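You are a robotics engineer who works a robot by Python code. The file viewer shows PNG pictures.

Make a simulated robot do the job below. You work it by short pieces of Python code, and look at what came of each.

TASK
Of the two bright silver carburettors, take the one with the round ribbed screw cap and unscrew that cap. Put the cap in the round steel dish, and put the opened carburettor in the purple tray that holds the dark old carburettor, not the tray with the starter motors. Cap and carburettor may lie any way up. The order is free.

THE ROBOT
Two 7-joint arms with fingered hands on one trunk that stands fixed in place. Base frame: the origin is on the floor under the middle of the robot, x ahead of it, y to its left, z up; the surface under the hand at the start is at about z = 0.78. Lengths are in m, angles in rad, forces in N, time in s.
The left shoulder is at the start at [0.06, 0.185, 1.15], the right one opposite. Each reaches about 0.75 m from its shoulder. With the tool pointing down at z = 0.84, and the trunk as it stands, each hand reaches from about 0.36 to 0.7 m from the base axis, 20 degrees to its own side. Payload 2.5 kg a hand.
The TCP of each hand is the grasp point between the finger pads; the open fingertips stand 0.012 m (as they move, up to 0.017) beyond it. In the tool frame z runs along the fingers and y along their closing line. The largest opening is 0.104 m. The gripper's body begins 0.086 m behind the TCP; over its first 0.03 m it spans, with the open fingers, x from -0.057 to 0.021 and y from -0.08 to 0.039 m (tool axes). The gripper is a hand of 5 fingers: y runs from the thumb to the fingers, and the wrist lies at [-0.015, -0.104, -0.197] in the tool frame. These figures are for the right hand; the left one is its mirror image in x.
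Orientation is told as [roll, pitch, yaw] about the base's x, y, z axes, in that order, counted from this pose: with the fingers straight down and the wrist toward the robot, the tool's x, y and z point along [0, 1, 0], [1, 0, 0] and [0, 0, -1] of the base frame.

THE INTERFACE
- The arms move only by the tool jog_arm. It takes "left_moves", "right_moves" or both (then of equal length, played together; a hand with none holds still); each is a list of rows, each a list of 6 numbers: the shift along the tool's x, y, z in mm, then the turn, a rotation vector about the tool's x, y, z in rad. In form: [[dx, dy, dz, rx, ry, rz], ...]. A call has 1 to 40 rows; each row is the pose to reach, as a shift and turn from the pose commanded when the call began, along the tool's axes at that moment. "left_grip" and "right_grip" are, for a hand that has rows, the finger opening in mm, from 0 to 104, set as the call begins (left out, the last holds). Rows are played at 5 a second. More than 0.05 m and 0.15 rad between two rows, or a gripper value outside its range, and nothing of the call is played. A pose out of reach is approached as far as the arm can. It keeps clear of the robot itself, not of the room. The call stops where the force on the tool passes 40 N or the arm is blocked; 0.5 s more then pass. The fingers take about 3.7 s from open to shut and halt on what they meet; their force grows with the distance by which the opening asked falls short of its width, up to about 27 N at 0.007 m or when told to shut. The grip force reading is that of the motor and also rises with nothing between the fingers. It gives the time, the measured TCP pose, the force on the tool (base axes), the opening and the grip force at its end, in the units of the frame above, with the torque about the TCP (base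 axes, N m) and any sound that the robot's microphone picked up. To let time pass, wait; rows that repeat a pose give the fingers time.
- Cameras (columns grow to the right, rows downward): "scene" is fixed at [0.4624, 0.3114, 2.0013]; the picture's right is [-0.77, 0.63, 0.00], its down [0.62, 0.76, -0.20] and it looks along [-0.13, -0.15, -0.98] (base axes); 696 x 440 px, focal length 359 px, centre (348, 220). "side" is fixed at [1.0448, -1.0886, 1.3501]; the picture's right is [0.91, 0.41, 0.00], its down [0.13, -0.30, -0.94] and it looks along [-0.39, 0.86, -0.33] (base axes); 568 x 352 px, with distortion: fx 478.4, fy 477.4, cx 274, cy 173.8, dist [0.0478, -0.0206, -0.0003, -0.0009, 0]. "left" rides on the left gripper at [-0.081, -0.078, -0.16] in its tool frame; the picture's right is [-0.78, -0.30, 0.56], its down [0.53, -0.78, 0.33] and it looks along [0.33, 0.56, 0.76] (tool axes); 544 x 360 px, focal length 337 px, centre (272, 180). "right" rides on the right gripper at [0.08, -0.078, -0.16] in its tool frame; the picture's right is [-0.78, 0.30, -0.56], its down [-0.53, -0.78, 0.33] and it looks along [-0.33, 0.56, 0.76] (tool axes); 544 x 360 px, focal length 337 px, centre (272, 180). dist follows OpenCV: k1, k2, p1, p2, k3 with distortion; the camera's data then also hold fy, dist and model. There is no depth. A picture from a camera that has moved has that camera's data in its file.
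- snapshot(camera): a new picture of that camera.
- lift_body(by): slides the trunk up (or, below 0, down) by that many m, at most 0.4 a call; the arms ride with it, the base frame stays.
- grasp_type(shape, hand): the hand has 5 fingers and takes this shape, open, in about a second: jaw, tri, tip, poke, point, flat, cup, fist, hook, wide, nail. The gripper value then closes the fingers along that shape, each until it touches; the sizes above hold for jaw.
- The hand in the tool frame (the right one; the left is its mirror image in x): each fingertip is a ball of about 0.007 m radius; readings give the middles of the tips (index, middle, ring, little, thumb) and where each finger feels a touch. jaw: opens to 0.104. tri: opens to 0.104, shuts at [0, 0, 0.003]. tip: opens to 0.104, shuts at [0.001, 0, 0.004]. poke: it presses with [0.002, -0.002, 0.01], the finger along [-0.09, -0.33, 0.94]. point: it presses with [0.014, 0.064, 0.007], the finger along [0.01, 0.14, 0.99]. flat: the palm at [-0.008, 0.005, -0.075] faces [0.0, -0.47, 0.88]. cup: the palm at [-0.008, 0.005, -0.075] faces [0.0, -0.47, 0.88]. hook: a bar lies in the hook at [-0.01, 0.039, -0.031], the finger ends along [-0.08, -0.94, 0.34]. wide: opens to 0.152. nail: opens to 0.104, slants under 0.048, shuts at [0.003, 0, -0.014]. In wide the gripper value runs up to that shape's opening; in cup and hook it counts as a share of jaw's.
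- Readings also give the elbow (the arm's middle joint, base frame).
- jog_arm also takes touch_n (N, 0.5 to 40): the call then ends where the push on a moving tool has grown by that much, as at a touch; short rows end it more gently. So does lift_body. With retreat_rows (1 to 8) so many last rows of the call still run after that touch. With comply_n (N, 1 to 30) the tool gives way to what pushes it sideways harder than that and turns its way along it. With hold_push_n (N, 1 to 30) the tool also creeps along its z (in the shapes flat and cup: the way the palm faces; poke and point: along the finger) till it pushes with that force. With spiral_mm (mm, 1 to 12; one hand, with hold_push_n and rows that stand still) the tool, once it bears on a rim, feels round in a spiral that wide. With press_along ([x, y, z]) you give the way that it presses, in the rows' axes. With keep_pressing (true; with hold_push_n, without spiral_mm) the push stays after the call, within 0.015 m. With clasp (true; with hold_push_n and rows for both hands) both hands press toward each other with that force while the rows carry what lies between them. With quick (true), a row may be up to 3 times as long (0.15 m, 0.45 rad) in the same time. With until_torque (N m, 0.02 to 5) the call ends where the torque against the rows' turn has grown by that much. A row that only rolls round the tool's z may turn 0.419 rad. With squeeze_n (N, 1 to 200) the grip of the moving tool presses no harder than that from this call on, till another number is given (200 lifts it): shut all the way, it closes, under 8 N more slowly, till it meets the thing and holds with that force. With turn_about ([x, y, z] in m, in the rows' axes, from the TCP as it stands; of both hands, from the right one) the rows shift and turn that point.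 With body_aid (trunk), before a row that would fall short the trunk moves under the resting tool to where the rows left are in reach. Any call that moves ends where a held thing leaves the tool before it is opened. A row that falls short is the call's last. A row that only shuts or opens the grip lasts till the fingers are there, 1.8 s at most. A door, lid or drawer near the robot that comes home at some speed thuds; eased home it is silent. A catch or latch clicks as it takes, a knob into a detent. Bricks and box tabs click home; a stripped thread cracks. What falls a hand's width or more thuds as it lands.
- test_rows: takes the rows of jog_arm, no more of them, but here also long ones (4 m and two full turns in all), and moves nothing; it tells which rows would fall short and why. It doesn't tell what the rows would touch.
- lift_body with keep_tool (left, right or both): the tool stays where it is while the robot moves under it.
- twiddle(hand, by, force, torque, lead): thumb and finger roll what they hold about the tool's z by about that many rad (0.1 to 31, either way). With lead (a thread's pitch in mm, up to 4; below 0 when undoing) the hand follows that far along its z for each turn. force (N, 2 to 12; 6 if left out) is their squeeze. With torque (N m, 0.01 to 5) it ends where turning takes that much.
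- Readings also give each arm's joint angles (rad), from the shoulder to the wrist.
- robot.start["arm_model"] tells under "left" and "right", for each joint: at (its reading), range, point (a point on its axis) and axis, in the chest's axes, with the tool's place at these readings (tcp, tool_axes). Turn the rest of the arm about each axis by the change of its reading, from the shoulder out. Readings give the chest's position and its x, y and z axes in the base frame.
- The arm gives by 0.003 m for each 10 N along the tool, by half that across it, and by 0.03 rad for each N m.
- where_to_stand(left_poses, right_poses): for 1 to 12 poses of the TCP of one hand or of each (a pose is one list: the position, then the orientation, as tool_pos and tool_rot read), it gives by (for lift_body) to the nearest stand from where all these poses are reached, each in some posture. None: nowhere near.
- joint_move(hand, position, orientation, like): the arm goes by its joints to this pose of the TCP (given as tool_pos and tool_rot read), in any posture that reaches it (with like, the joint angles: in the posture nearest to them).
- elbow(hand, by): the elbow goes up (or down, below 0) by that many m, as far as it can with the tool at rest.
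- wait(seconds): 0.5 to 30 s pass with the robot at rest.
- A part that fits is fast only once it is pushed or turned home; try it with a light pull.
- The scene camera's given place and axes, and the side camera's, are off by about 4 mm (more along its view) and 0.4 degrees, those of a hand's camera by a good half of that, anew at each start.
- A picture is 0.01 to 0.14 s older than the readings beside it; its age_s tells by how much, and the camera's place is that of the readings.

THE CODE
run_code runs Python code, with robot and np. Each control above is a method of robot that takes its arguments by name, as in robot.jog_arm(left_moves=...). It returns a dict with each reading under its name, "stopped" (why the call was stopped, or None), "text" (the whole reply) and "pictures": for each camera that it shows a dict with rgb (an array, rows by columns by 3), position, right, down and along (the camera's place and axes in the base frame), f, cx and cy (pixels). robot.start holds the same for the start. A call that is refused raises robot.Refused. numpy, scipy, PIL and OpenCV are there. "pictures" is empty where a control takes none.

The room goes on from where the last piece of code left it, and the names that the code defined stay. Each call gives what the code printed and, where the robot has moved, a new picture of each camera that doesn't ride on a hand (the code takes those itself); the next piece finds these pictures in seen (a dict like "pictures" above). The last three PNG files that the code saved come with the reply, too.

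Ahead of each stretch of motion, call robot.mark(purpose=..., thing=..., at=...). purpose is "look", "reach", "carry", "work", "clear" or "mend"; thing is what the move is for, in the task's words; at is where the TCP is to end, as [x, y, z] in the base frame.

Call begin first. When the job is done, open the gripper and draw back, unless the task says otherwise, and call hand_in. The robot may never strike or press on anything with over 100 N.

Request:
begin()

```text
The code runs in /workdir/runs/start0.
t: 0.0
left_tool_pos: [0.2338, 0.3333, 1.1115]
left_tool_rot: [-0.002, 0.0, -0.001]
left_ft_force: [0.6, -0.5, -0.7]
left_ft_torque: [0.0, -0.03, 0.0]
left_width: 0.1039
left_finger_force: 0.1
left_shape: jaw
left_fingertips: [[-0.007, 0.0581, 0.0032], [0.0111, 0.0596, 0.004], [0.0278, 0.0601, 0.0002], [0.0426, 0.0571, -0.0195], [0.0001, -0.0589, 0.0019]]
left_joint angles: [1.515, 2.162, -0.696, 2.361, 2.011, -1.484, 0.346]
left_elbow: [-0.0774, 0.4176, 1.1735]
right_tool_pos: [0.42, 0.0533, 1.0462]
right_tool_rot: [-0.002, 0.0, 0.002]
right_ft_force: [-0.7, -0.3, 0.0]
right_ft_torque: [0.02, 0.0, 0.03]
right_width: 0.1037
right_finger_force: 0.0
right_shape: jaw
right_fingertips: [[0.0061, 0.0578, 0.0032], [-0.0103, 0.0593, 0.0045], [-0.0276, 0.0582, 0.0003], [-0.0429, 0.0574, -0.0188], [0.0001, -0.0591, 0.0017]]
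right_joint angles: [1.915, 0.202, -1.562, 1.843, -1.869, 1.599, -1.506]
right_elbow: [0.3135, -0.2212, 1.2398]
trunk travel left (down, up): [-0.705, 0.145]
chest position: [0.0033, 0.0024, 1.1501]
chest axes: [[1.0, 0.0004, -0.0021], [-0.0004, 1.0, -0.0019], [0.0021, 0.0019, 1.0]]
at 0 s; pictures: scene, side
```

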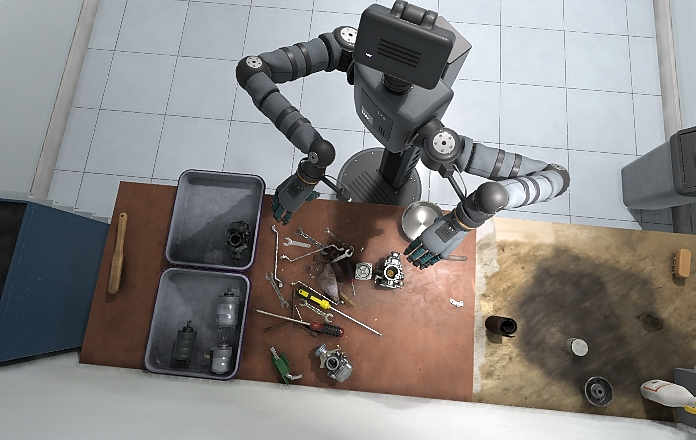

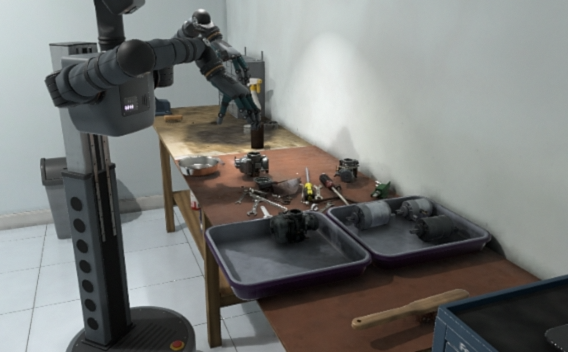

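```python
from PIL import Image
import cv2, json
print(robot.start.keys())
print(robot.start['arm_model'])
P={}
for c in ['scene','side','left','right']:
    r=robot.snapshot(camera=c)
    P[c]=r['pictures'][c]
    print(c,{k:v for k,v in P[c].items() if k!='rgb'})
def crop(p,box,s,name):
    im=Image.fromarray(p['rgb'] if isinstance(p,dict) else p).crop(box)
    im=im.resize((int(im.width*s),int(im.height*s)),Image.BICUBIC); im.save(name)
crop(P['scene'],(260,190,480,400),5,'a.png')
crop(P['left'],(0,0,544,360),2,'b.png')
crop(P['right'],(0,0,544,360),2,'c.png')
```

```text
dict_keys(['stopped', 'text', 't', 'left_tool_pos', 'left_tool_rot', 'left_ft_force', 'left_ft_torque', 'left_width', 'left_finger_force', 'left_shape', 'left_fingertips', 'left_joint angles', 'left_elbow', 'right_tool_pos', 'right_tool_rot', 'right_ft_force', 'right_ft_torque', 'right_width', 'right_finger_force', 'right_shape', 'right_fingertips', 'right_joint angles', 'right_elbow', 'trunk travel left (down, up)', 'chest position', 'chest axes', 'pictures', 'arm_model'])
{'left': {'at': [1.51407, 2.16246, -0.69726, 2.36126, 2.01027, -1.48301, 0.34627], 'range': [[-1.15192, 2.96706], [-0.40143, 2.56563], [-2.56563, 2.56563], [0.03491, 2.51327], [-2.86234, 2.86234], [-2.00713, 2.00713], [-3.00197, 3.00197]], 'point': [[0.0575, 0.1226, 0.0003], [0.0575, 0.1828, 0.0004], [0.0124, 0.2501, 0.003], [-0.0813, 0.4141, 0.0238], [-0.0158, 0.4032, 0.0752], [0.1229, 0.3444, 0.1612], [0.1561, 0.3445, 0.1173]], 'axis': [[0.0, -1.0, -0.0019], [0.0545, -0.0019, 0.9985], [0.5569, -0.83, -0.0319], [0.6004, 0.4288, -0.675], [-0.7995, 0.339, -0.4958], [-0.2701, -0.9403, -0.2072], [-0.6045, -0.0019, 0.7966]], 'slides': [False, False, False, False, False, False, False], 'tcp': [0.228, 0.3299, -0.0358], 'tool_axes': [[-0.0003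, 1.0, 0.0022], [1.0, 0.0003, 0.0033], [0.0033, 0.0022, -1.0]]}, 'right': {'at': [1.91515, 0.20228, -1.56155, 1.84394, -1.86925, 1.59907, -1.50587], 'range': [[-1.15192, 2.96706], [-0.40143, 2.56563], [-2.56563, 2.56563], [0.03491, 2.51327], [-2.86234, 2.86234], [-2.00713, 2.00713], [-3.00197, 3.00197]], 'point': [[0.0576, -0.127, -0.0002], [0.0576, -0.1872, -0.0003], [0.1322, -0.2035, 0.0266], [0.3101, -0.222, 0.091], [0.3231, -0.1392, 0.0967], [0.3111, 0.0338, 0.0943], [0.3442, 0.0339, 0.0504]], 'axis': [[0.0, -1.0, -0.0019], [0.3395, 0.0018, -0.9406], [0.9214, -0.2015, 0.3322], [-0.3412, -0.0108, 0.9399], [-0.0696, 0.9975, -0.0138], [-0.7956, -0.0639, -0.6024], [0.6035, 0.0028, -0.7974]], 'slides': [False, False, False, False, False, False, False], 'tcp': [0.4159, 0.0494, -0.1027], 'tool_axes': [[-0.0009, 1.0, 0.0028], [1.0, 0.0009, 0.0021], [0.0021, 0.0028, -1.0]]}}
scene {'position': array([0.4624, 0.3114, 2.0013]), 'right': array([-0.7729,  0.6345,  0.    ]), 'down': array([ 0.6221,  0.7577, -0.1971]), 'along': array([-0.1251, -0.1523, -0.9804]), 'f': 358.9, 'cx': 348.0, 'cy': 220.0, 'age_s': 0.12}
side {'position': array([ 1.0448, -1.0886,  1.3501]), 'right': array([0.911 , 0.4125, 0.    ]), 'down': array([ 0.1349, -0.298 , -0.945 ]), 'along': array([-0.3898,  0.8608, -0.3271]), 'f': 478.4, 'cx': 274.0, 'cy': 173.8, 'fy': 477.4, 'dist': array([ 0.0478, -0.0206, -0.0003, -0.0009,  0.    ]), 'model': 'radial', 'age_s': 0.12}
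left {'position': array([0.156 , 0.2536, 1.2711]), 'right': array([-0.2966, -0.7774, -0.5546]), 'down': array([-0.7774,  0.5339, -0.3326]), 'along': array([ 0.5547,  0.3325, -0.7628]), 'f': 336.6, 'cx': 272.0, 'cy': 180.0, 'age_s': 0.116}
right {'position': array([0.3422, 0.1342, 1.2061]), 'right': array([ 0.2993, -0.7762,  0.5549]), 'down': array([-0.7769, -0.5359, -0.3306]), 'along': array([ 0.554 , -0.3322, -0.7634]), 'f': 336.6, 'cx': 272.0, 'cy': 180.0, 'age_s': 0.102}
at 0 s; pictures: a.png, b.png, c.png
```

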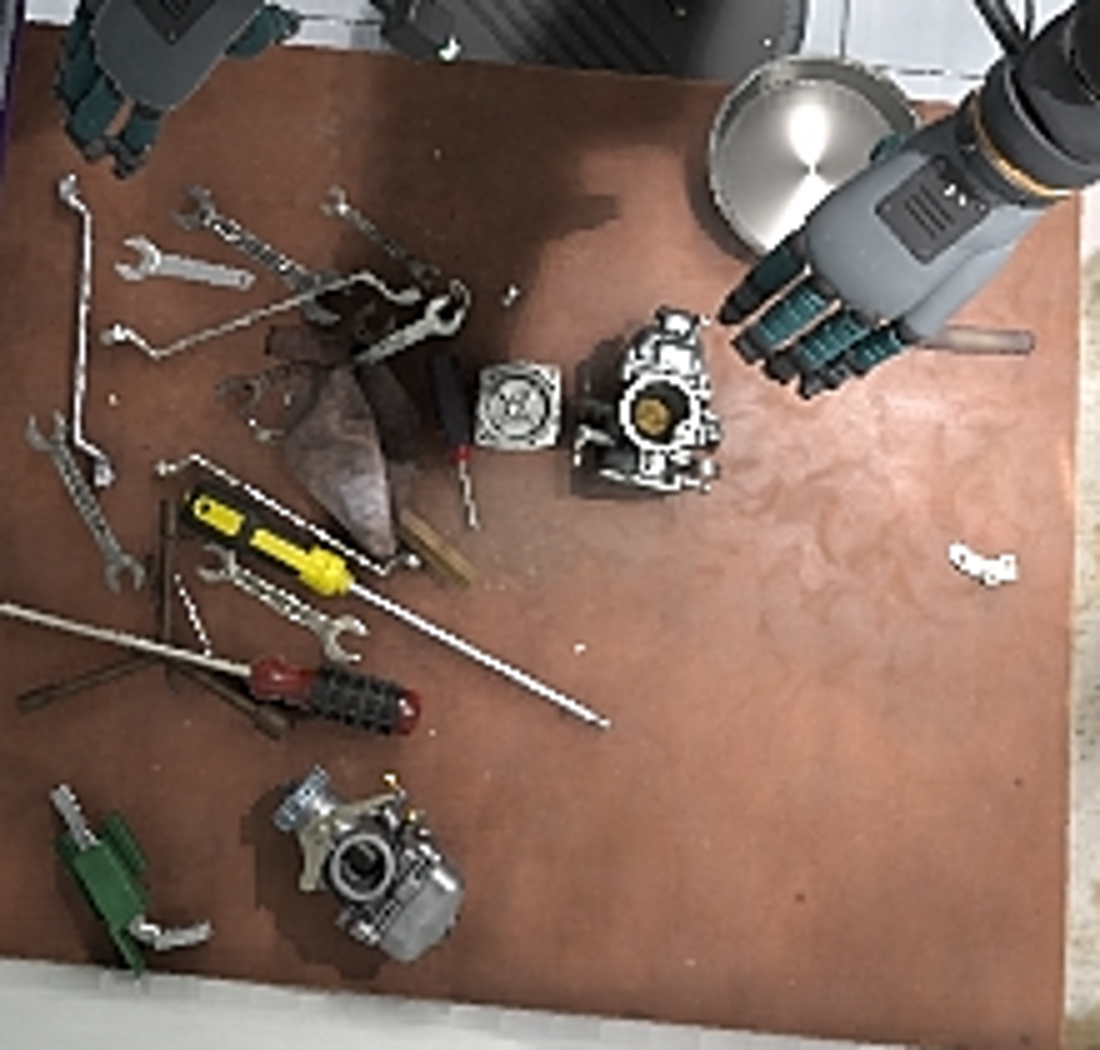

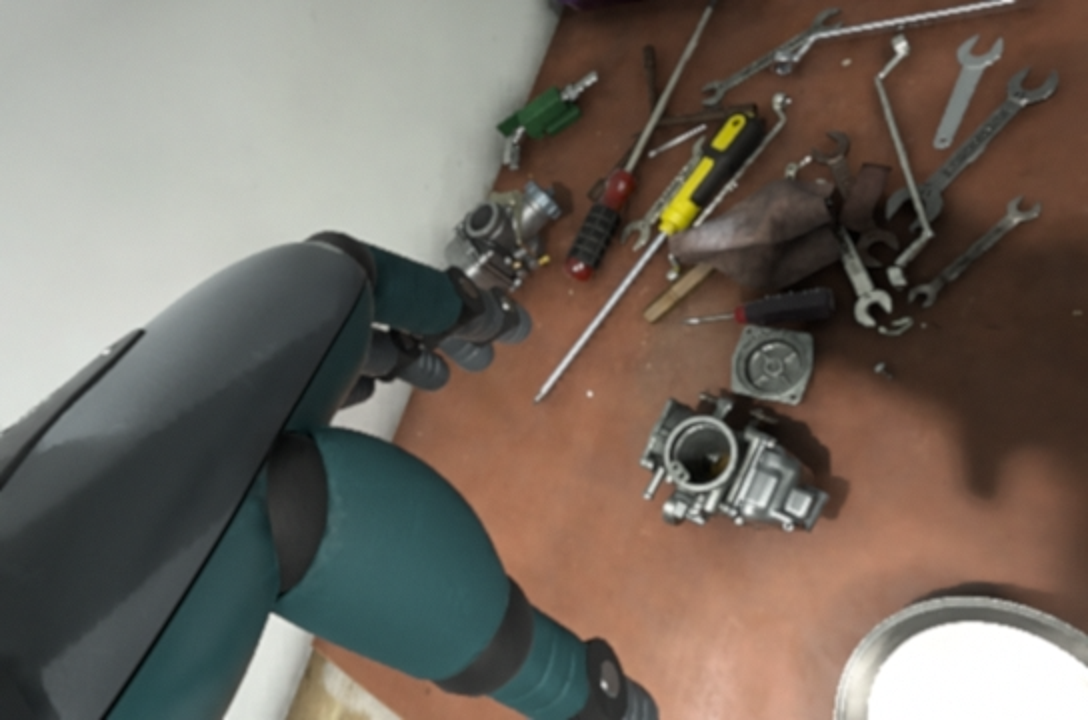

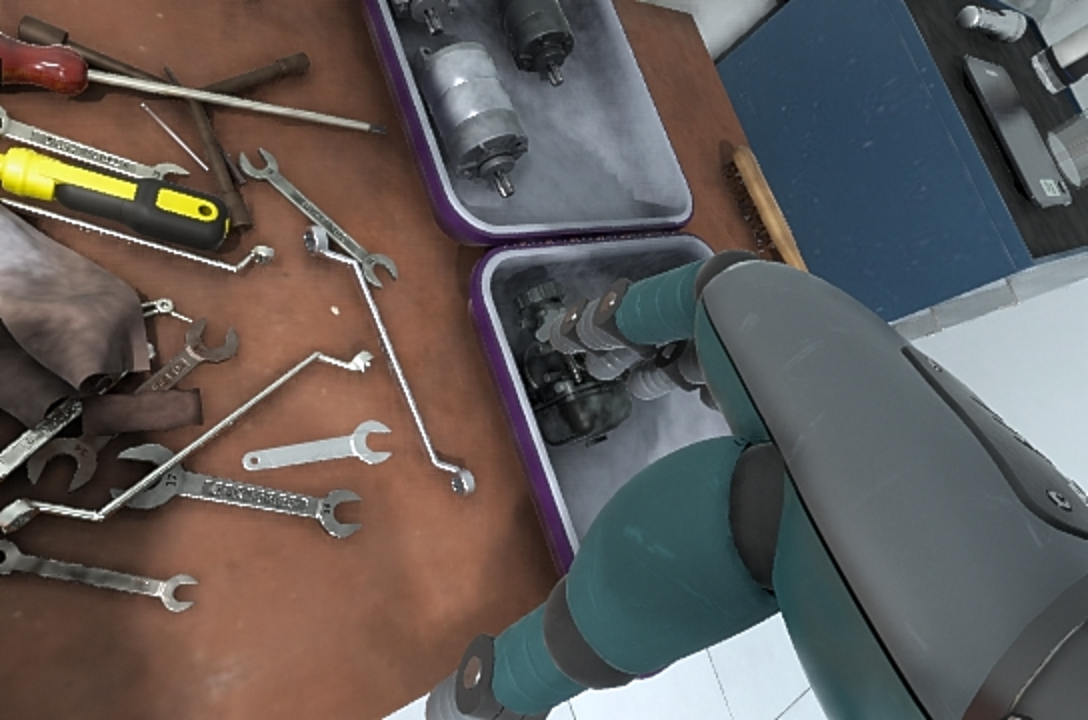

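```python
def ray(p,u,v):
    fy=p.get('fy',p['f'])
    if 'dist' in p:
        K=np.array([[p['f'],0,p['cx']],[0,fy,p['cy']],[0,0,1]])
        x,y=cv2.undistortPoints(np.array([[[u,v]]],float),K,np.array(p['dist']))[0,0]
    else: x,y=(u-p['cx'])/p['f'],(v-p['cy'])/fy
    d=p['right']*x+p['down']*y+p['along']; return np.array(p['position']),d/np.linalg.norm(d)
def onz(p,u,v,z):
    o,d=ray(p,u,v); return o+d*(z-o[2])/d[2]
def proj(p,X):
    X=np.array(X,float)-p['position']; x,y=X@p['right']/(X@p['along']),X@p['down']/(X@p['along'])
    if 'dist' in p:
        k1,k2,p1,p2,k3=p['dist']; r2=x*x+y*y; s=1+k1*r2+k2*r2*r2
        x,y=x*s+2*p1*x*y+p2*(r2+2*x*x),y*s+p1*(r2+2*y*y)+2*p2*x*y
    return np.array([p['cx']+p['f']*x,p['cy']+p.get('fy',p['f'])*y]).T
def tri(*obs):
    A=np.zeros((3,3));b=np.zeros(3);R=[]
    for p,u,v in obs:
        o,d=ray(p,u,v);M=np.eye(3)-np.outer(d,d);A+=M;b+=M@o;R.append((o,M))
    X=np.linalg.solve(A,b);return X,[round(float(np.linalg.norm(M@(X-o))),4) for o,M in R]
np.set_printoptions(precision=4,suppress=True)
crop(P['scene'],(305,335,365,395),16,'a.png')
crop(P['left'],(210,75,300,165),11,'b.png')
crop(P['side'],(320,140,400,210),13,'c.png')
for n,uv,z in [('carb',(332,363),.84),('cap',(320.5,349.5),.82),('dish',(422,222),.80),('other',(392,272),.85),('dark',(238,239),.82)]:
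    print(n,onz(P['scene'],*uv,z))
```

```text
carb [0.6348 0.4444 0.84  ]
cap [0.6406 0.3928 0.82  ]
dish [0.1185 0.2903 0.8   ]
other [0.3144 0.3516 0.85  ]
dark [ 0.6349 -0.0542  0.82  ]
at 0 s; pictures: a.png, b.png, c.png
```

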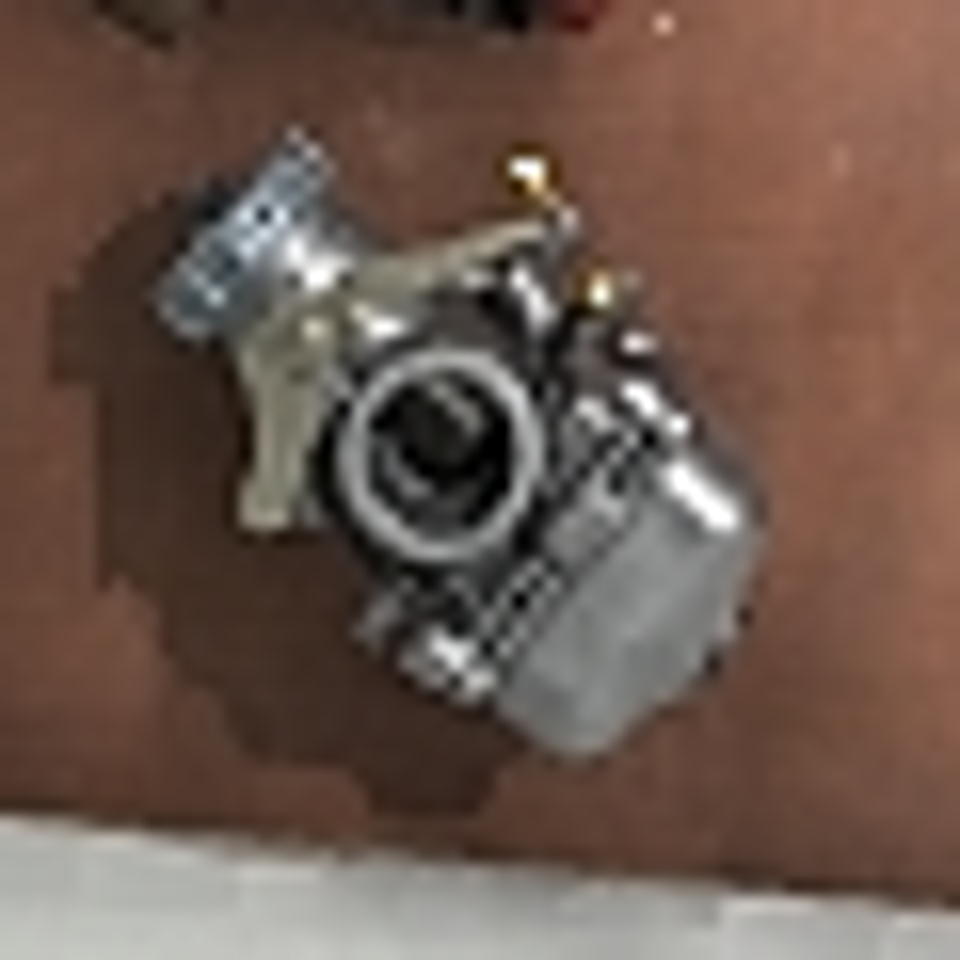

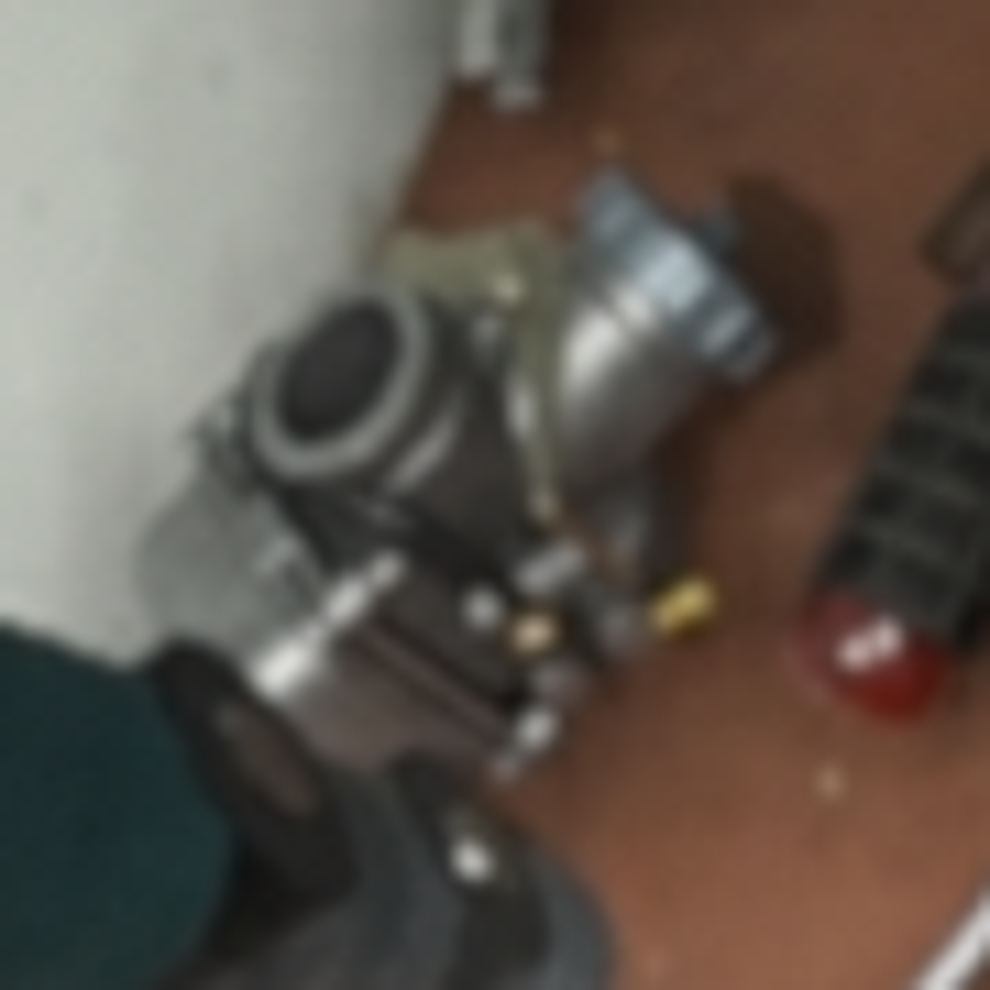

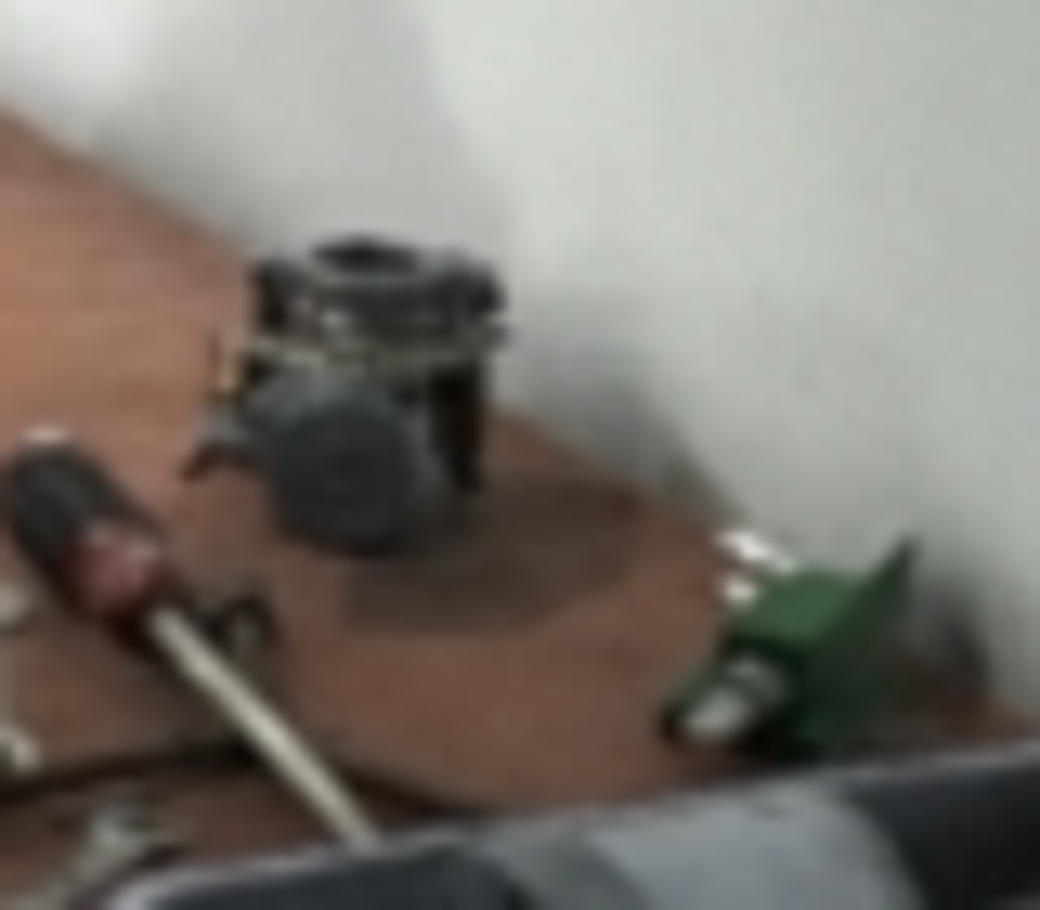

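```python
S,L,D,Rr=P['scene'],P['left'],P['side'],P['right']
print('bore',tri((S,332.5,363.4),(L,241.1,109.4),(D,348.3,160)))
print('cap',tri((S,319.1,348.4),(L,273.6,97.7),(D,346.2,176.2)))
print('brass',tri((S,305+527/16,335+170/16),(L,210+700/11,75+595/11)))
print('screwdriver tip',tri((S,260+607/5,190+724/5),(L,537/2,401/2)))
print('crumb',tri((S,260+580/5,190+648/5),(L,589/2,394/2)))
print('crumb2',tri((S,260+113/5,190+400/5),(L,847/2,62/2),(Rr,334/2,310/2)))
def plan(p,z,x0,x1,y0,y1,res,name,grid=0.05):
    xs=np.arange(x1,x0,-res); ys=np.arange(y1,y0,-res)
    X,Y=np.meshgrid(xs,ys,indexing='ij')
    pts=np.stack([X.ravel(),Y.ravel(),np.full(X.size,z)],1)
    uv=proj(p,pts).reshape(X.shape+(2,)).astype(np.float32)-0.5
    im=cv2.remap(p['rgb'],uv[...,0],uv[...,1],cv2.INTER_CUBIC)
    ov=im.copy()
    for x in np.arange(np.ceil(x0/grid)*grid,x1,grid):
        r=int(round((x1-x)/res)); cv2.line(ov,(0,r),(im.shape[1],r),(0,255,255),1); cv2.putText(im,'%.2f'%x,(2,r-2),0,0.4,(255,255,0),1);cv2.putText(ov,'%.2f'%x,(2,r-2),0,0.4,(255,255,0),1)
    for y in np.arange(np.ceil(y0/grid)*grid,y1,grid):
        c=int(round((y1-y)/res)); cv2.line(ov,(c,0),(c,im.shape[0]),(0,255,255),1); cv2.putText(im,'%.2f'%y,(c+2,12),0,0.4,(255,255,0),1);cv2.putText(ov,'%.2f'%y,(c+2,12),0,0.4,(255,255,0),1)
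    Image.fromarray(cv2.addWeighted(im,.75,ov,.25,0)).save(name)
plan(S,0.79,-0.1,1.0,-0.45,0.85,0.001,'a.png',0.1)
plan(S,0.82,0.52,0.76,0.33,0.57,0.00025,'b.png',0.02)
crop(D,(160,130,500,310),4,'c.png')
```

```text
bore (array([0.6319, 0.442 , 0.8594]), [0.002, 0.002, 0.0011])
cap (array([0.6428, 0.3854, 0.8206]), [0.0023, 0.0024, 0.0013])
brass (array([0.5935, 0.4177, 0.8041]), [0.0023, 0.0023])
screwdriver tip (array([0.4654, 0.4817, 0.799 ]), [0.0016, 0.0016])
crumb (array([0.4479, 0.4361, 0.7894]), [0.0012, 0.0012])
crumb2 (array([0.5854, 0.1122, 0.7829]), [0.003, 0.0023, 0.0027])
at 0 s; pictures: a.png, b.png, c.png
```

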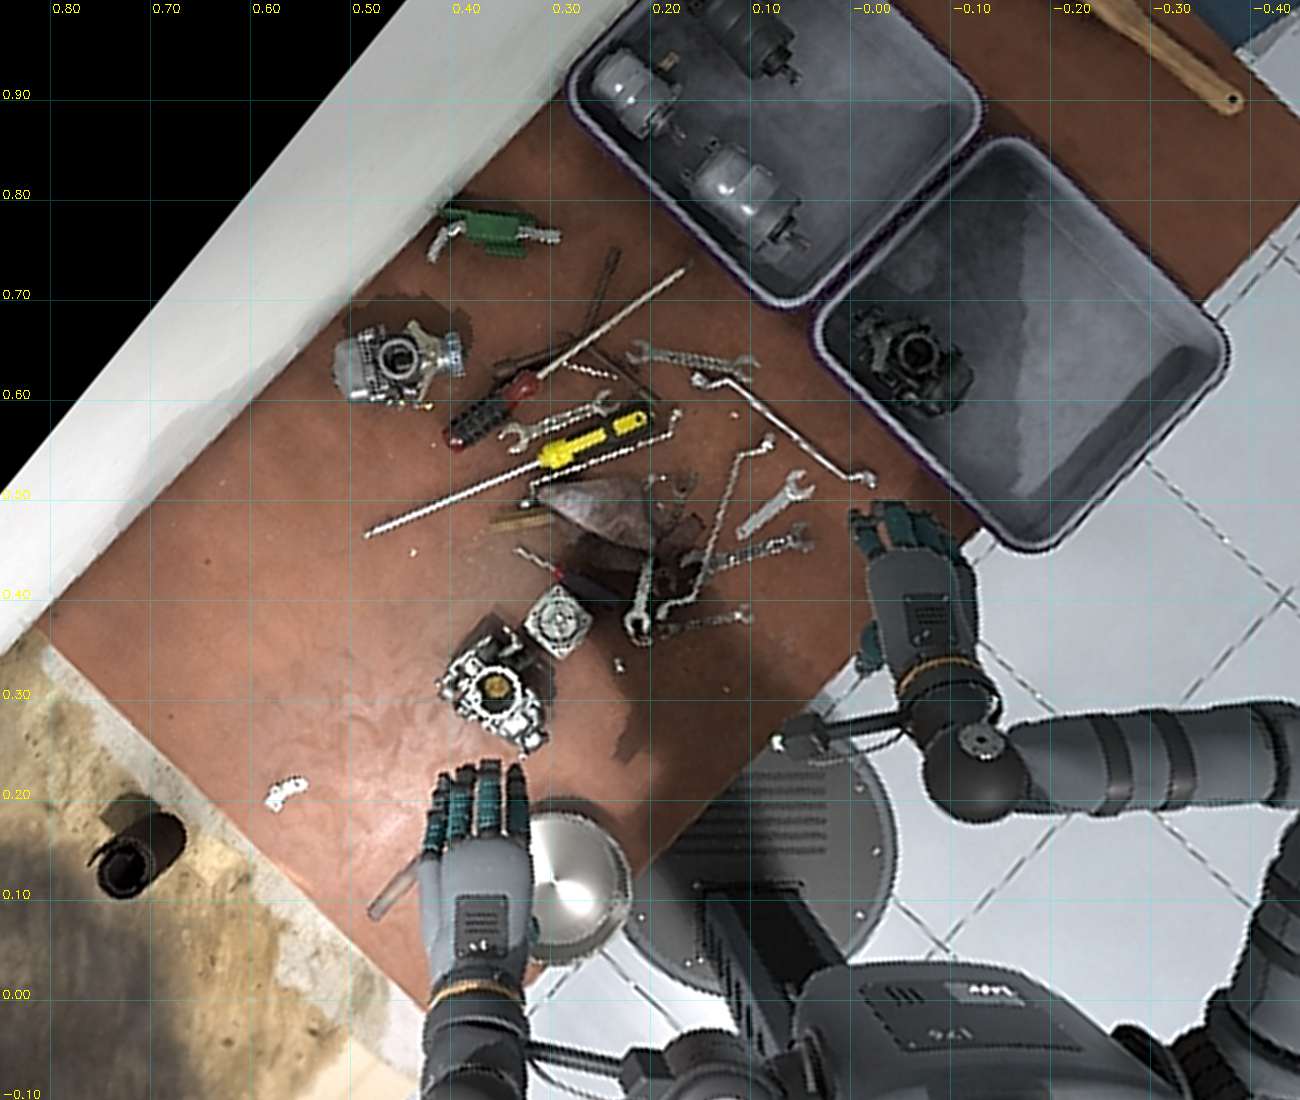

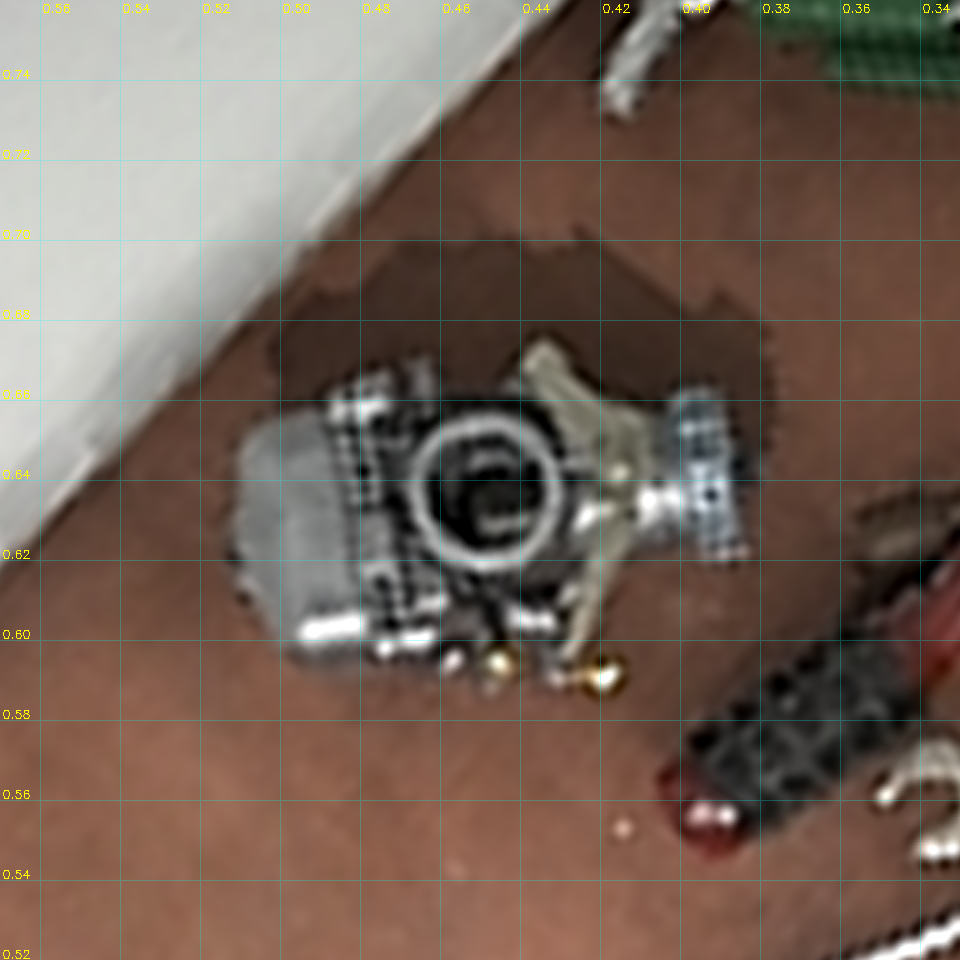

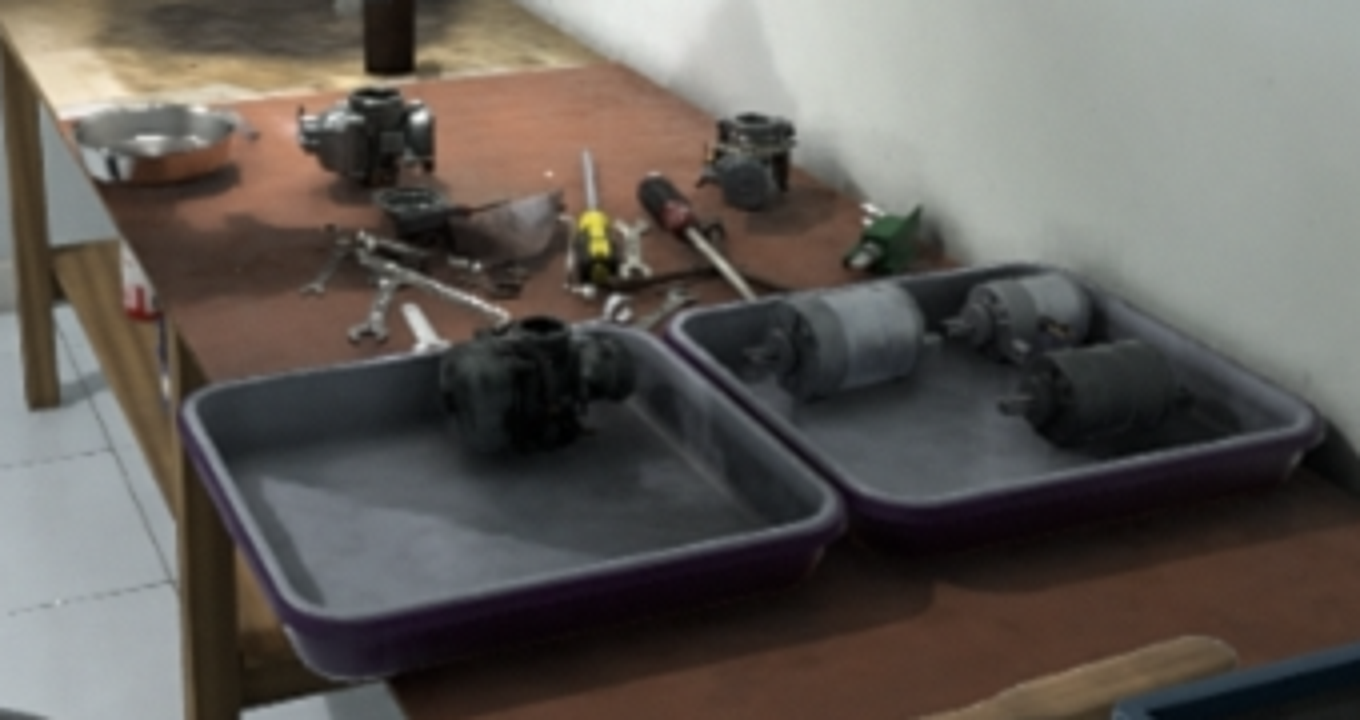

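```python
from scipy.spatial.transform import Rotation as Ro, Slerp
from scipy.optimize import least_squares
R0=np.array([[0,1,0],[1,0,0],[0,0,-1.]]).T
def rpy2R(r): return Ro.from_euler('xyz',r).as_matrix()@R0
def R2rpy(R): return Ro.from_matrix(R@R0.T).as_euler('xyz')
# wall line
def edge(p,cols=None,rows=None):
    im=p['rgb'].astype(float); red=im[...,0]-im[...,2]
    return red
red=edge(S)
pts=[]
for u in list(range(245,275,5))+list(range(305,465,10)):
    col=S['rgb'][370:410,u].astype(float); g=col[:,2]
    dg=np.diff(g); k=np.argmax(dg*(np.arange(39)>8)); v=370+k+1
    X=onz(S,u+.5,v,0.78); pts.append(X); print(u,v,X,round(X[0]+X[1],4))
for uv in [(560/2,12/2),(535/2,80/2),(410/2,395/2),(392/2,440/2)]:
    X=onz(L,*uv,0.78); print('L',X,X[0]+X[1])
for yaw in [0.5,1.0,1.57,2.0,2.4]:
    r=robot.where_to_stand(right_poses=[[0.13,0.28,0.81,0,0,yaw]]); print(yaw,r['text'])
for yaw in [0,-0.5,-1.0]:
    r=robot.where_to_stand(left_poses=[[0.56,-0.18,0.83,0,0,yaw]]); print(yaw,r['text'])
r=robot.where_to_stand(left_poses=[[0.627,0.475,0.82,0,0,0.17]]); print(r)
```

```text
245 380 [0.8888 0.3163 0.78  ] 1.2051
250 380 [0.8765 0.3264 0.78  ] 1.2029
255 381 [0.866  0.3389 0.78  ] 1.2049
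260 382 [0.8554 0.3514 0.78  ] 1.2068
265 382 [0.8431 0.3615 0.78  ] 1.2046
270 383 [0.8326 0.374  0.78  ] 1.2066
305 386 [0.7521 0.4516 0.78  ] 1.2037
315 387 [0.7294 0.4741 0.78  ] 1.2035
325 388 [0.7067 0.4965 0.78  ] 1.2032
335 389 [0.684 0.519 0.78 ] 1.203
345 390 [0.6614 0.5414 0.78  ] 1.2028
355 391 [0.6388 0.5637 0.78  ] 1.2025
365 392 [0.6162 0.5861 0.78  ] 1.2023
375 393 [0.5936 0.6084 0.78  ] 1.2021
385 394 [0.5711 0.6307 0.78  ] 1.2018
395 395 [0.5486 0.653  0.78  ] 1.2016
405 396 [0.5261 0.6753 0.78  ] 1.2014
415 397 [0.5036 0.6975 0.78  ] 1.2011
425 398 [0.4811 0.7198 0.78  ] 1.2009
435 399 [0.4587 0.742  0.78  ] 1.2007
445 400 [0.4363 0.7641 0.78  ] 1.2004
455 401 [0.4139 0.7863 0.78  ] 1.2002
L [0.928  0.2845 0.78  ] 1.2124895920223042
L [0.858  0.3498 0.78  ] 1.2077415431135412
L [0.5764 0.6313 0.78  ] 1.2076799879984441
L [0.5399 0.6681 0.78  ] 1.207975992932036
0.5 by: None
1.0 by: None
1.57 by: None
2.0 by: None
2.4 by: None
0 by: None
-0.5 by: None
-1.0 by: None
{'stopped': None, 'text': 'by: None', 'by': None, 'pictures': {}}
at 0 s; pictures: scene, side
```

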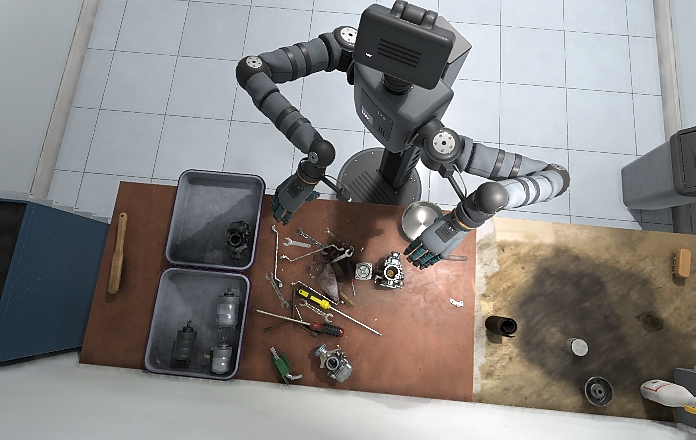

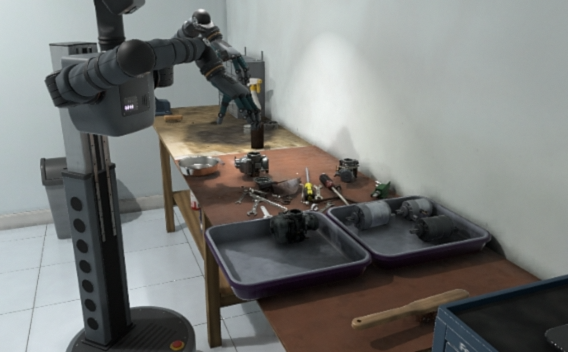

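```python
AM={h:{k:np.array(v) for k,v in robot.start['arm_model'][h].items()} for h in ['left','right']}
def rot(a,t):
    a=np.array(a,float);a=a/np.linalg.norm(a);K=np.array([[0,-a[2],a[1]],[a[2],0,-a[0]],[-a[1],a[0],0]]);return np.eye(3)+np.sin(t)*K+(1-np.cos(t))*K@K
CP=np.array(robot.start['chest position']);CA=np.array(robot.start['chest axes']).T
def fk(h,q,dz=0,full=False):
    m=AM[h];R=np.eye(3);t=np.zeros(3);pts=[];axs=[]
    for i in range(7):
        pts.append(R@m['point'][i]+t);axs.append(R@m['axis'][i])
        Ri=rot(m['axis'][i],q[i]-m['at'][i]);ti=m['point'][i]-Ri@m['point'][i]
        t=R@ti+t;R=R@Ri
    c=CP+[0,0,dz]
    p=CA@(R@m['tcp']+t)+c;Rt=CA@R@m['tool_axes'].T
    if full: return p,Rt,np.array(pts)@CA.T+c,np.array(axs)@CA.T
    return p,Rt
st=robot.start
for h in AM:
    p,Rt,pts,axs=fk(h,st[h+'_joint angles'],full=True);print(p,R2rpy(Rt));print(pts)
    print(np.linalg.norm(pts[3]-pts[1]),np.linalg.norm(pts[5]-pts[3]))
    for e in [0.035,0.2,0.4,0.6,0.8,1.0]:
        q=np.array(st[h+'_joint angles']);q[3]=e;pts=fk(h,q,full=True)[2];print(e,np.linalg.norm(pts[5]-pts[1]))
def ik(h,p,R,q0,dz=0,it=80,mar=0.03):
    q=np.array(q0,float);lo,hi=AM[h]['range'].T;lo=lo+mar;hi=hi-mar
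    for k in range(it):
        pp,RR,pts,axs=fk(h,q,dz,True)
        e=np.r_[p-pp,0.3*Ro.from_matrix(R@RR.T).as_rotvec()]
        if np.linalg.norm(e)<2e-4:break
        J=np.r_[np.cross(axs,pp-pts).T,0.3*axs.T]
        for _ in range(3):
            dq=J.T@np.linalg.solve(J@J.T+4e-4*np.eye(6),e)
            bl=((q<=lo+1e-6)&(dq<0))|((q>=hi-1e-6)&(dq>0))
            if not bl.any():break
            J[:,bl]=0
        dq*=min(1,0.4/max(1e-9,abs(dq).max()));q=np.clip(q+dq,lo,hi)
    return q,np.linalg.norm(e)
print(robot.where_to_stand(left_poses=[[0.5,0.3,0.84,0,0,0]])['text'])
```

```text
[0.231  0.3322 1.1136] [ 0.0007 -0.0021  0.    ]
[[ 0.0608  0.125   1.15  ]
 [ 0.0607  0.1852  1.15  ]
 [ 0.0156  0.2525  1.1526]
 [-0.078   0.4166  1.1732]
 [-0.0125  0.4057  1.2246]
 [ 0.1262  0.3471  1.3107]
 [ 0.1593  0.3471  1.2667]]
0.27076320423854977 0.25580225855200855
0.035 0.5256571118080093
0.2 0.5264165428749443
0.4 0.5225415268790349
0.6 0.5134498398955333
0.8 0.49923255282360174
1.0 0.48003211720837213
[0.4191 0.0517 1.0463] [0.0007 0.0005 0.0007]
[[ 0.061  -0.1246  1.15  ]
 [ 0.061  -0.1848  1.15  ]
 [ 0.1356 -0.201   1.1768]
 [ 0.3137 -0.2192  1.2408]
 [ 0.3267 -0.1364  1.2463]
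 [ 0.3148  0.0366  1.2436]
 [ 0.3478  0.0366  1.1996]]
0.2707458459058144 0.25582372353774496
0.035 0.525664538344131
0.2 0.5264202176493872
0.4 0.522540565689577
0.6 0.513444183863463
0.8 0.49922218715872124
1.0 0.4800170747287246
by: 0.0
at 0 s; pictures: scene, side
```

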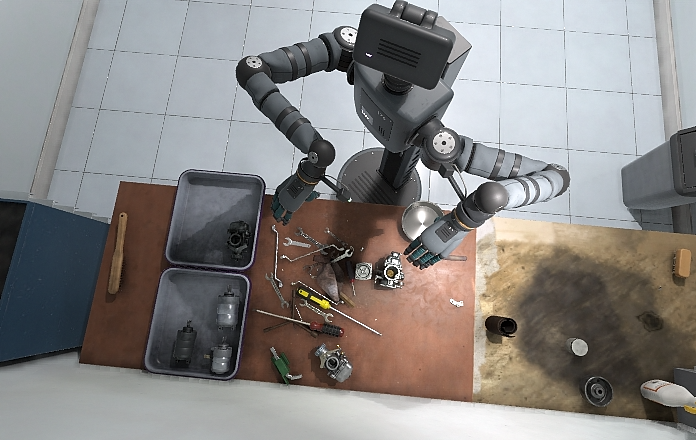

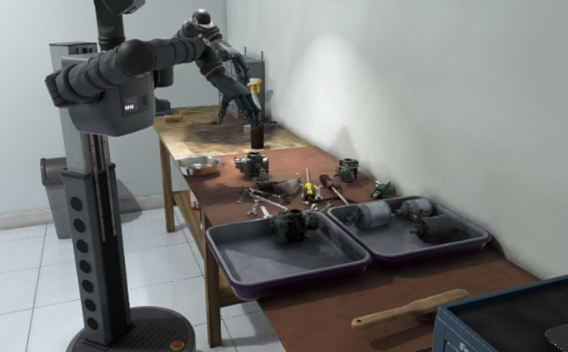

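```python
def W(h,p,r):
    return robot.where_to_stand(**{h+'_poses':[list(map(float,list(p)+list(r)))]})['by']
for pitch in [-0.15,-0.25,-0.35,-0.5,-0.7]:
    print('carb',pitch,[W('left',[0.627,0.47,0.825],[0,pitch,y]) for y in [0.17,0.4]],
      'tray',[W('left',[0.58,-0.18,0.83],[0,pitch,y]) for y in [-0.3,-0.6,-0.9]],
      'dish',[W('right',[0.13,0.28,0.815],[0,pitch,y]) for y in [1.3,1.6,1.9,2.2]])
print('dishL',[W('left',[0.12,0.29,0.81],[0,0,y]) for y in [-2,-1.5,-1,-0.5,0,0.5]])
```

```text
carb -0.15 [None, None] tray [None, None, None] dish [None, None, -0.1, None]
carb -0.25 [None, -0.1] tray [None, None, None] dish [None, 0.0, 0.0, -0.1]
carb -0.35 [-0.2, -0.2] tray [None, 0.0, None] dish [0.1, 0.0, 0.0, -0.1]
carb -0.5 [-0.2, -0.2] tray [0.0, 0.0, -0.3] dish [0.0, 0.0, 0.0, -0.1]
carb -0.7 [-0.2, -0.2] tray [-0.1, -0.1, -0.3] dish [0.0, 0.0, 0.0, -0.1]
dishL [0.0, 0.0, 0.0, 0.0, 0.1, 0.1]
at 0 s; pictures: scene, side
```

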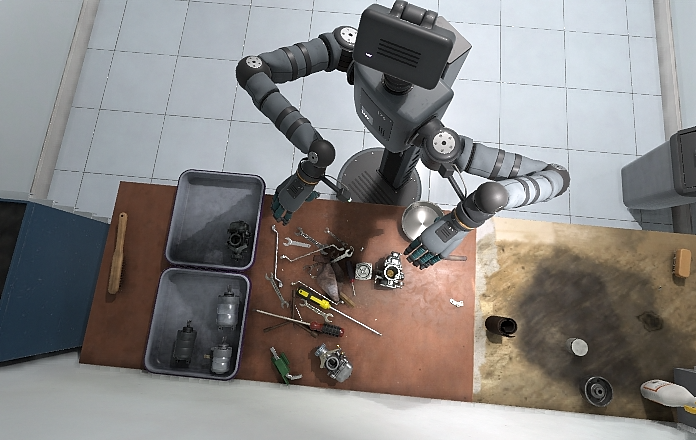

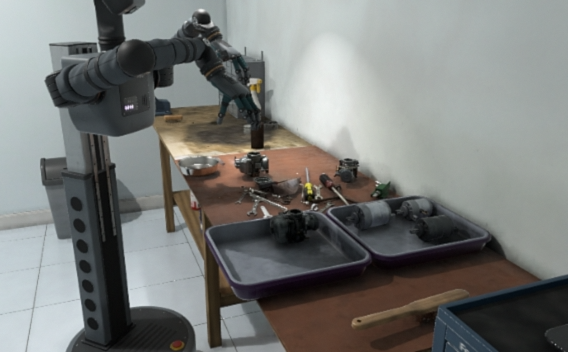

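```python
from scipy.interpolate import CubicSpline, PchipInterpolator
last=robot.start
def pose(h,r=None):
    r=r or last; return np.array(r[h+'_tool_pos'],float),rpy2R(r[h+'_tool_rot'])
def show(r,hs=('left','right')):
    print('t',r['t'],'stopped',r['stopped'])
    for l in r['text'].split('\n'):
        if any(l.startswith(h) for h in hs) or not (l.startswith('left') or l.startswith('right') or l.startswith('chest axes') or l.startswith('t:')): print(' ',l)
def bez(ps,t):
    ps=[np.array(p,float) for p in ps]
    while len(ps)>1: ps=[a*(1-t)+b*t for a,b in zip(ps,ps[1:])]
    return ps[0]
def bezR(Rs,t):
    Rs=list(Rs)
    while len(Rs)>1: Rs=[a@Ro.from_rotvec(t*Ro.from_matrix(a.T@b).as_rotvec()).as_matrix() for a,b in zip(Rs,Rs[1:])]
    return Rs[0]
def ease(n): 
    u=np.arange(1,n+1)/n; return 0.25*u+0.75*(u*u*(3-2*u))
def path(ps,Rs,n): return [(bez(ps,t),bezR(Rs,t)) for t in ease(n)]
def rows(p0,R0_,pth):
    out=[];pp,RR=p0,R0_;mx=[0,0]
    for p,R in pth:
        out.append([float(x) for x in np.r_[1000*R0_.T@(p-p0),Ro.from_matrix(R0_.T@R).as_rotvec()]])
        mx=[max(mx[0],np.linalg.norm(p-pp)),max(mx[1],Ro.from_matrix(RR.T@R).magnitude())];pp,RR=p,R
    assert mx[0]<0.05 and mx[1]<0.15,mx
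    return out
Rg=rpy2R([0,-0.36,0.17]); pg=np.array([0.626,0.478,0.825])
ppre=pg-0.105*Rg[:,2]+[-0.005,-0.005,0]
robot.mark(purpose='reach',thing='silver carburettor with the ribbed screw cap',at=[float(x) for x in pg])
last=robot.lift_body(by=-0.13); show(last)
p0,R_0=pose('left')
rw=rows(p0,R_0,path([p0,[0.5,0.44,1.0],ppre],[R_0,Rg,Rg],16))
t=robot.test_rows(left_moves=rw+[[float(x) for x in np.r_[1000*R_0.T@(pg-p0),Ro.from_matrix(R_0.T@Rg).as_rotvec()]]]);print(t)
```

```text
t 2.1 stopped None
  left_tool_pos: [0.2332, 0.3346, 0.9815]
  left_tool_rot: [-0.004, 0.0, 0.001]
  left_ft_force: [0.5, 0.1, 0.0]
  left_ft_torque: [-0.03, -0.02, -0.02]
  left_width: 0.1039
  left_finger_force: 0.1
  left_shape: jaw
  left_fingertips: [[-0.007, 0.0581, 0.0032], [0.0111, 0.0596, 0.004], [0.0278, 0.0601, 0.0002], [0.0426, 0.0571, -0.0195], [0.0001, -0.0589, 0.0019]]
  left_joint angles: [1.522, 2.159, -0.707, 2.365, 2.005, -1.484, 0.351]
  left_elbow: [-0.0794, 0.4169, 1.0429]
  right_tool_pos: [0.4221, 0.0547, 0.9152]
  right_tool_rot: [-0.002, 0.002, 0.002]
  right_ft_force: [-0.2, 0.2, -0.3]
  right_ft_torque: [-0.03, -0.01, -0.01]
  right_width: 0.1037
  right_finger_force: 0.0
  right_shape: jaw
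  right_fingertips: [[0.0061, 0.0578, 0.0032], [-0.0103, 0.0593, 0.0045], [-0.0276, 0.0582, 0.0003], [-0.0429, 0.0574, -0.0188], [0.0001, -0.0591, 0.0017]]
  right_joint angles: [1.911, 0.201, -1.562, 1.841, -1.871, 1.599, -1.508]
  right_elbow: [0.3125, -0.219, 1.1115]
  trunk travel left (down, up): [-0.575, 0.275]
  chest position: [0.0028, 0.001, 1.0214]
{'stopped': None, 'text': 'every row is in reach\nleft fingertips at the last pose, as now bent (base frame): [[0.68, 0.48, 0.844], [0.678, 0.497, 0.843], [0.675, 0.513, 0.848], [0.663, 0.527, 0.864], [0.571, 0.467, 0.804]]', 'every row is in reach': '', 'left fingertips at the last pose, as now bent (base frame)': [[0.68, 0.48, 0.844], [0.678, 0.497, 0.843], [0.675, 0.513, 0.848], [0.663, 0.527, 0.864], [0.571, 0.467, 0.804]], 'pictures': {}}
at 2 s; pictures: scene, side
```

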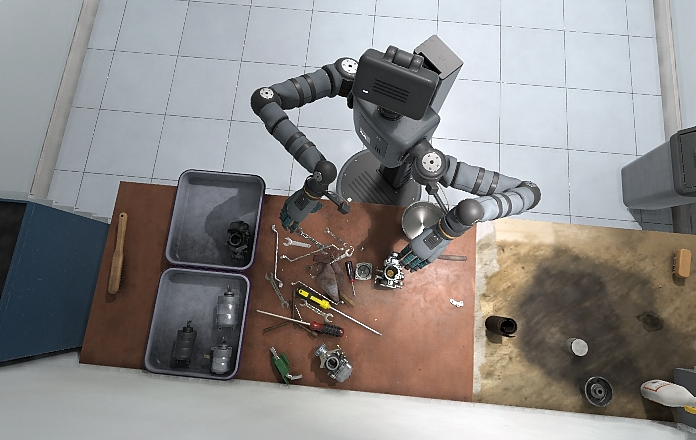

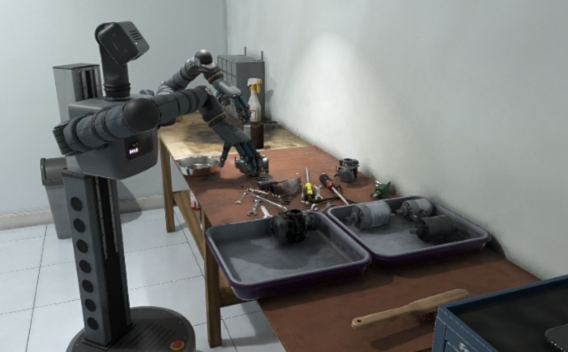

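```python
def snap(c): return robot.snapshot(camera=c)['pictures'][c]
L1=snap('left'); R1=snap('right'); S1=seen['scene']; D1=seen['side']
last=robot.jog_arm(left_moves=rw,left_grip=90); show(last,['left'])
L2=snap('left')
crop(L1,(0,0,544,360),2,'a.png')
crop(L2,(0,0,544,360),2,'b.png')
u,v=proj(L2,[0.632,0.45,0.82]);print(u,v)
crop(L2,(int(u)-100,int(v)-100,int(u)+100,int(v)+100),5,'c.png')
```

```text
t 6.4 stopped None
  left_tool_pos: [0.5827, 0.4653, 0.9247]
  left_tool_rot: [0.005, -0.358, 0.17]
  left_ft_force: [-0.3, 0.0, 0.4]
  left_ft_torque: [0.01, 0.02, 0.0]
  left_width: 0.0912
  left_finger_force: 0.0
  left_shape: jaw
  left_fingertips: [[-0.0059, 0.0525, 0.0037], [0.0105, 0.0516, 0.0038], [0.0273, 0.0537, -0.0001], [0.0427, 0.0522, -0.0165], [0.0, -0.0532, 0.0035]]
  left_joint angles: [1.197, 1.19, -0.81, 1.295, 1.126, -0.93, 0.204]
  left_elbow: [0.1715, 0.4263, 0.9947]
  left joints allow a turn about the tool's z of: [0.873, -1.745]
  trunk travel left (down, up): [-0.575, 0.275]
  chest position: [0.0044, 0.0026, 1.022]
374.8540881058128 248.6041923658177
at 6 s; pictures: scene, side, a.png, b.png, c.png
```

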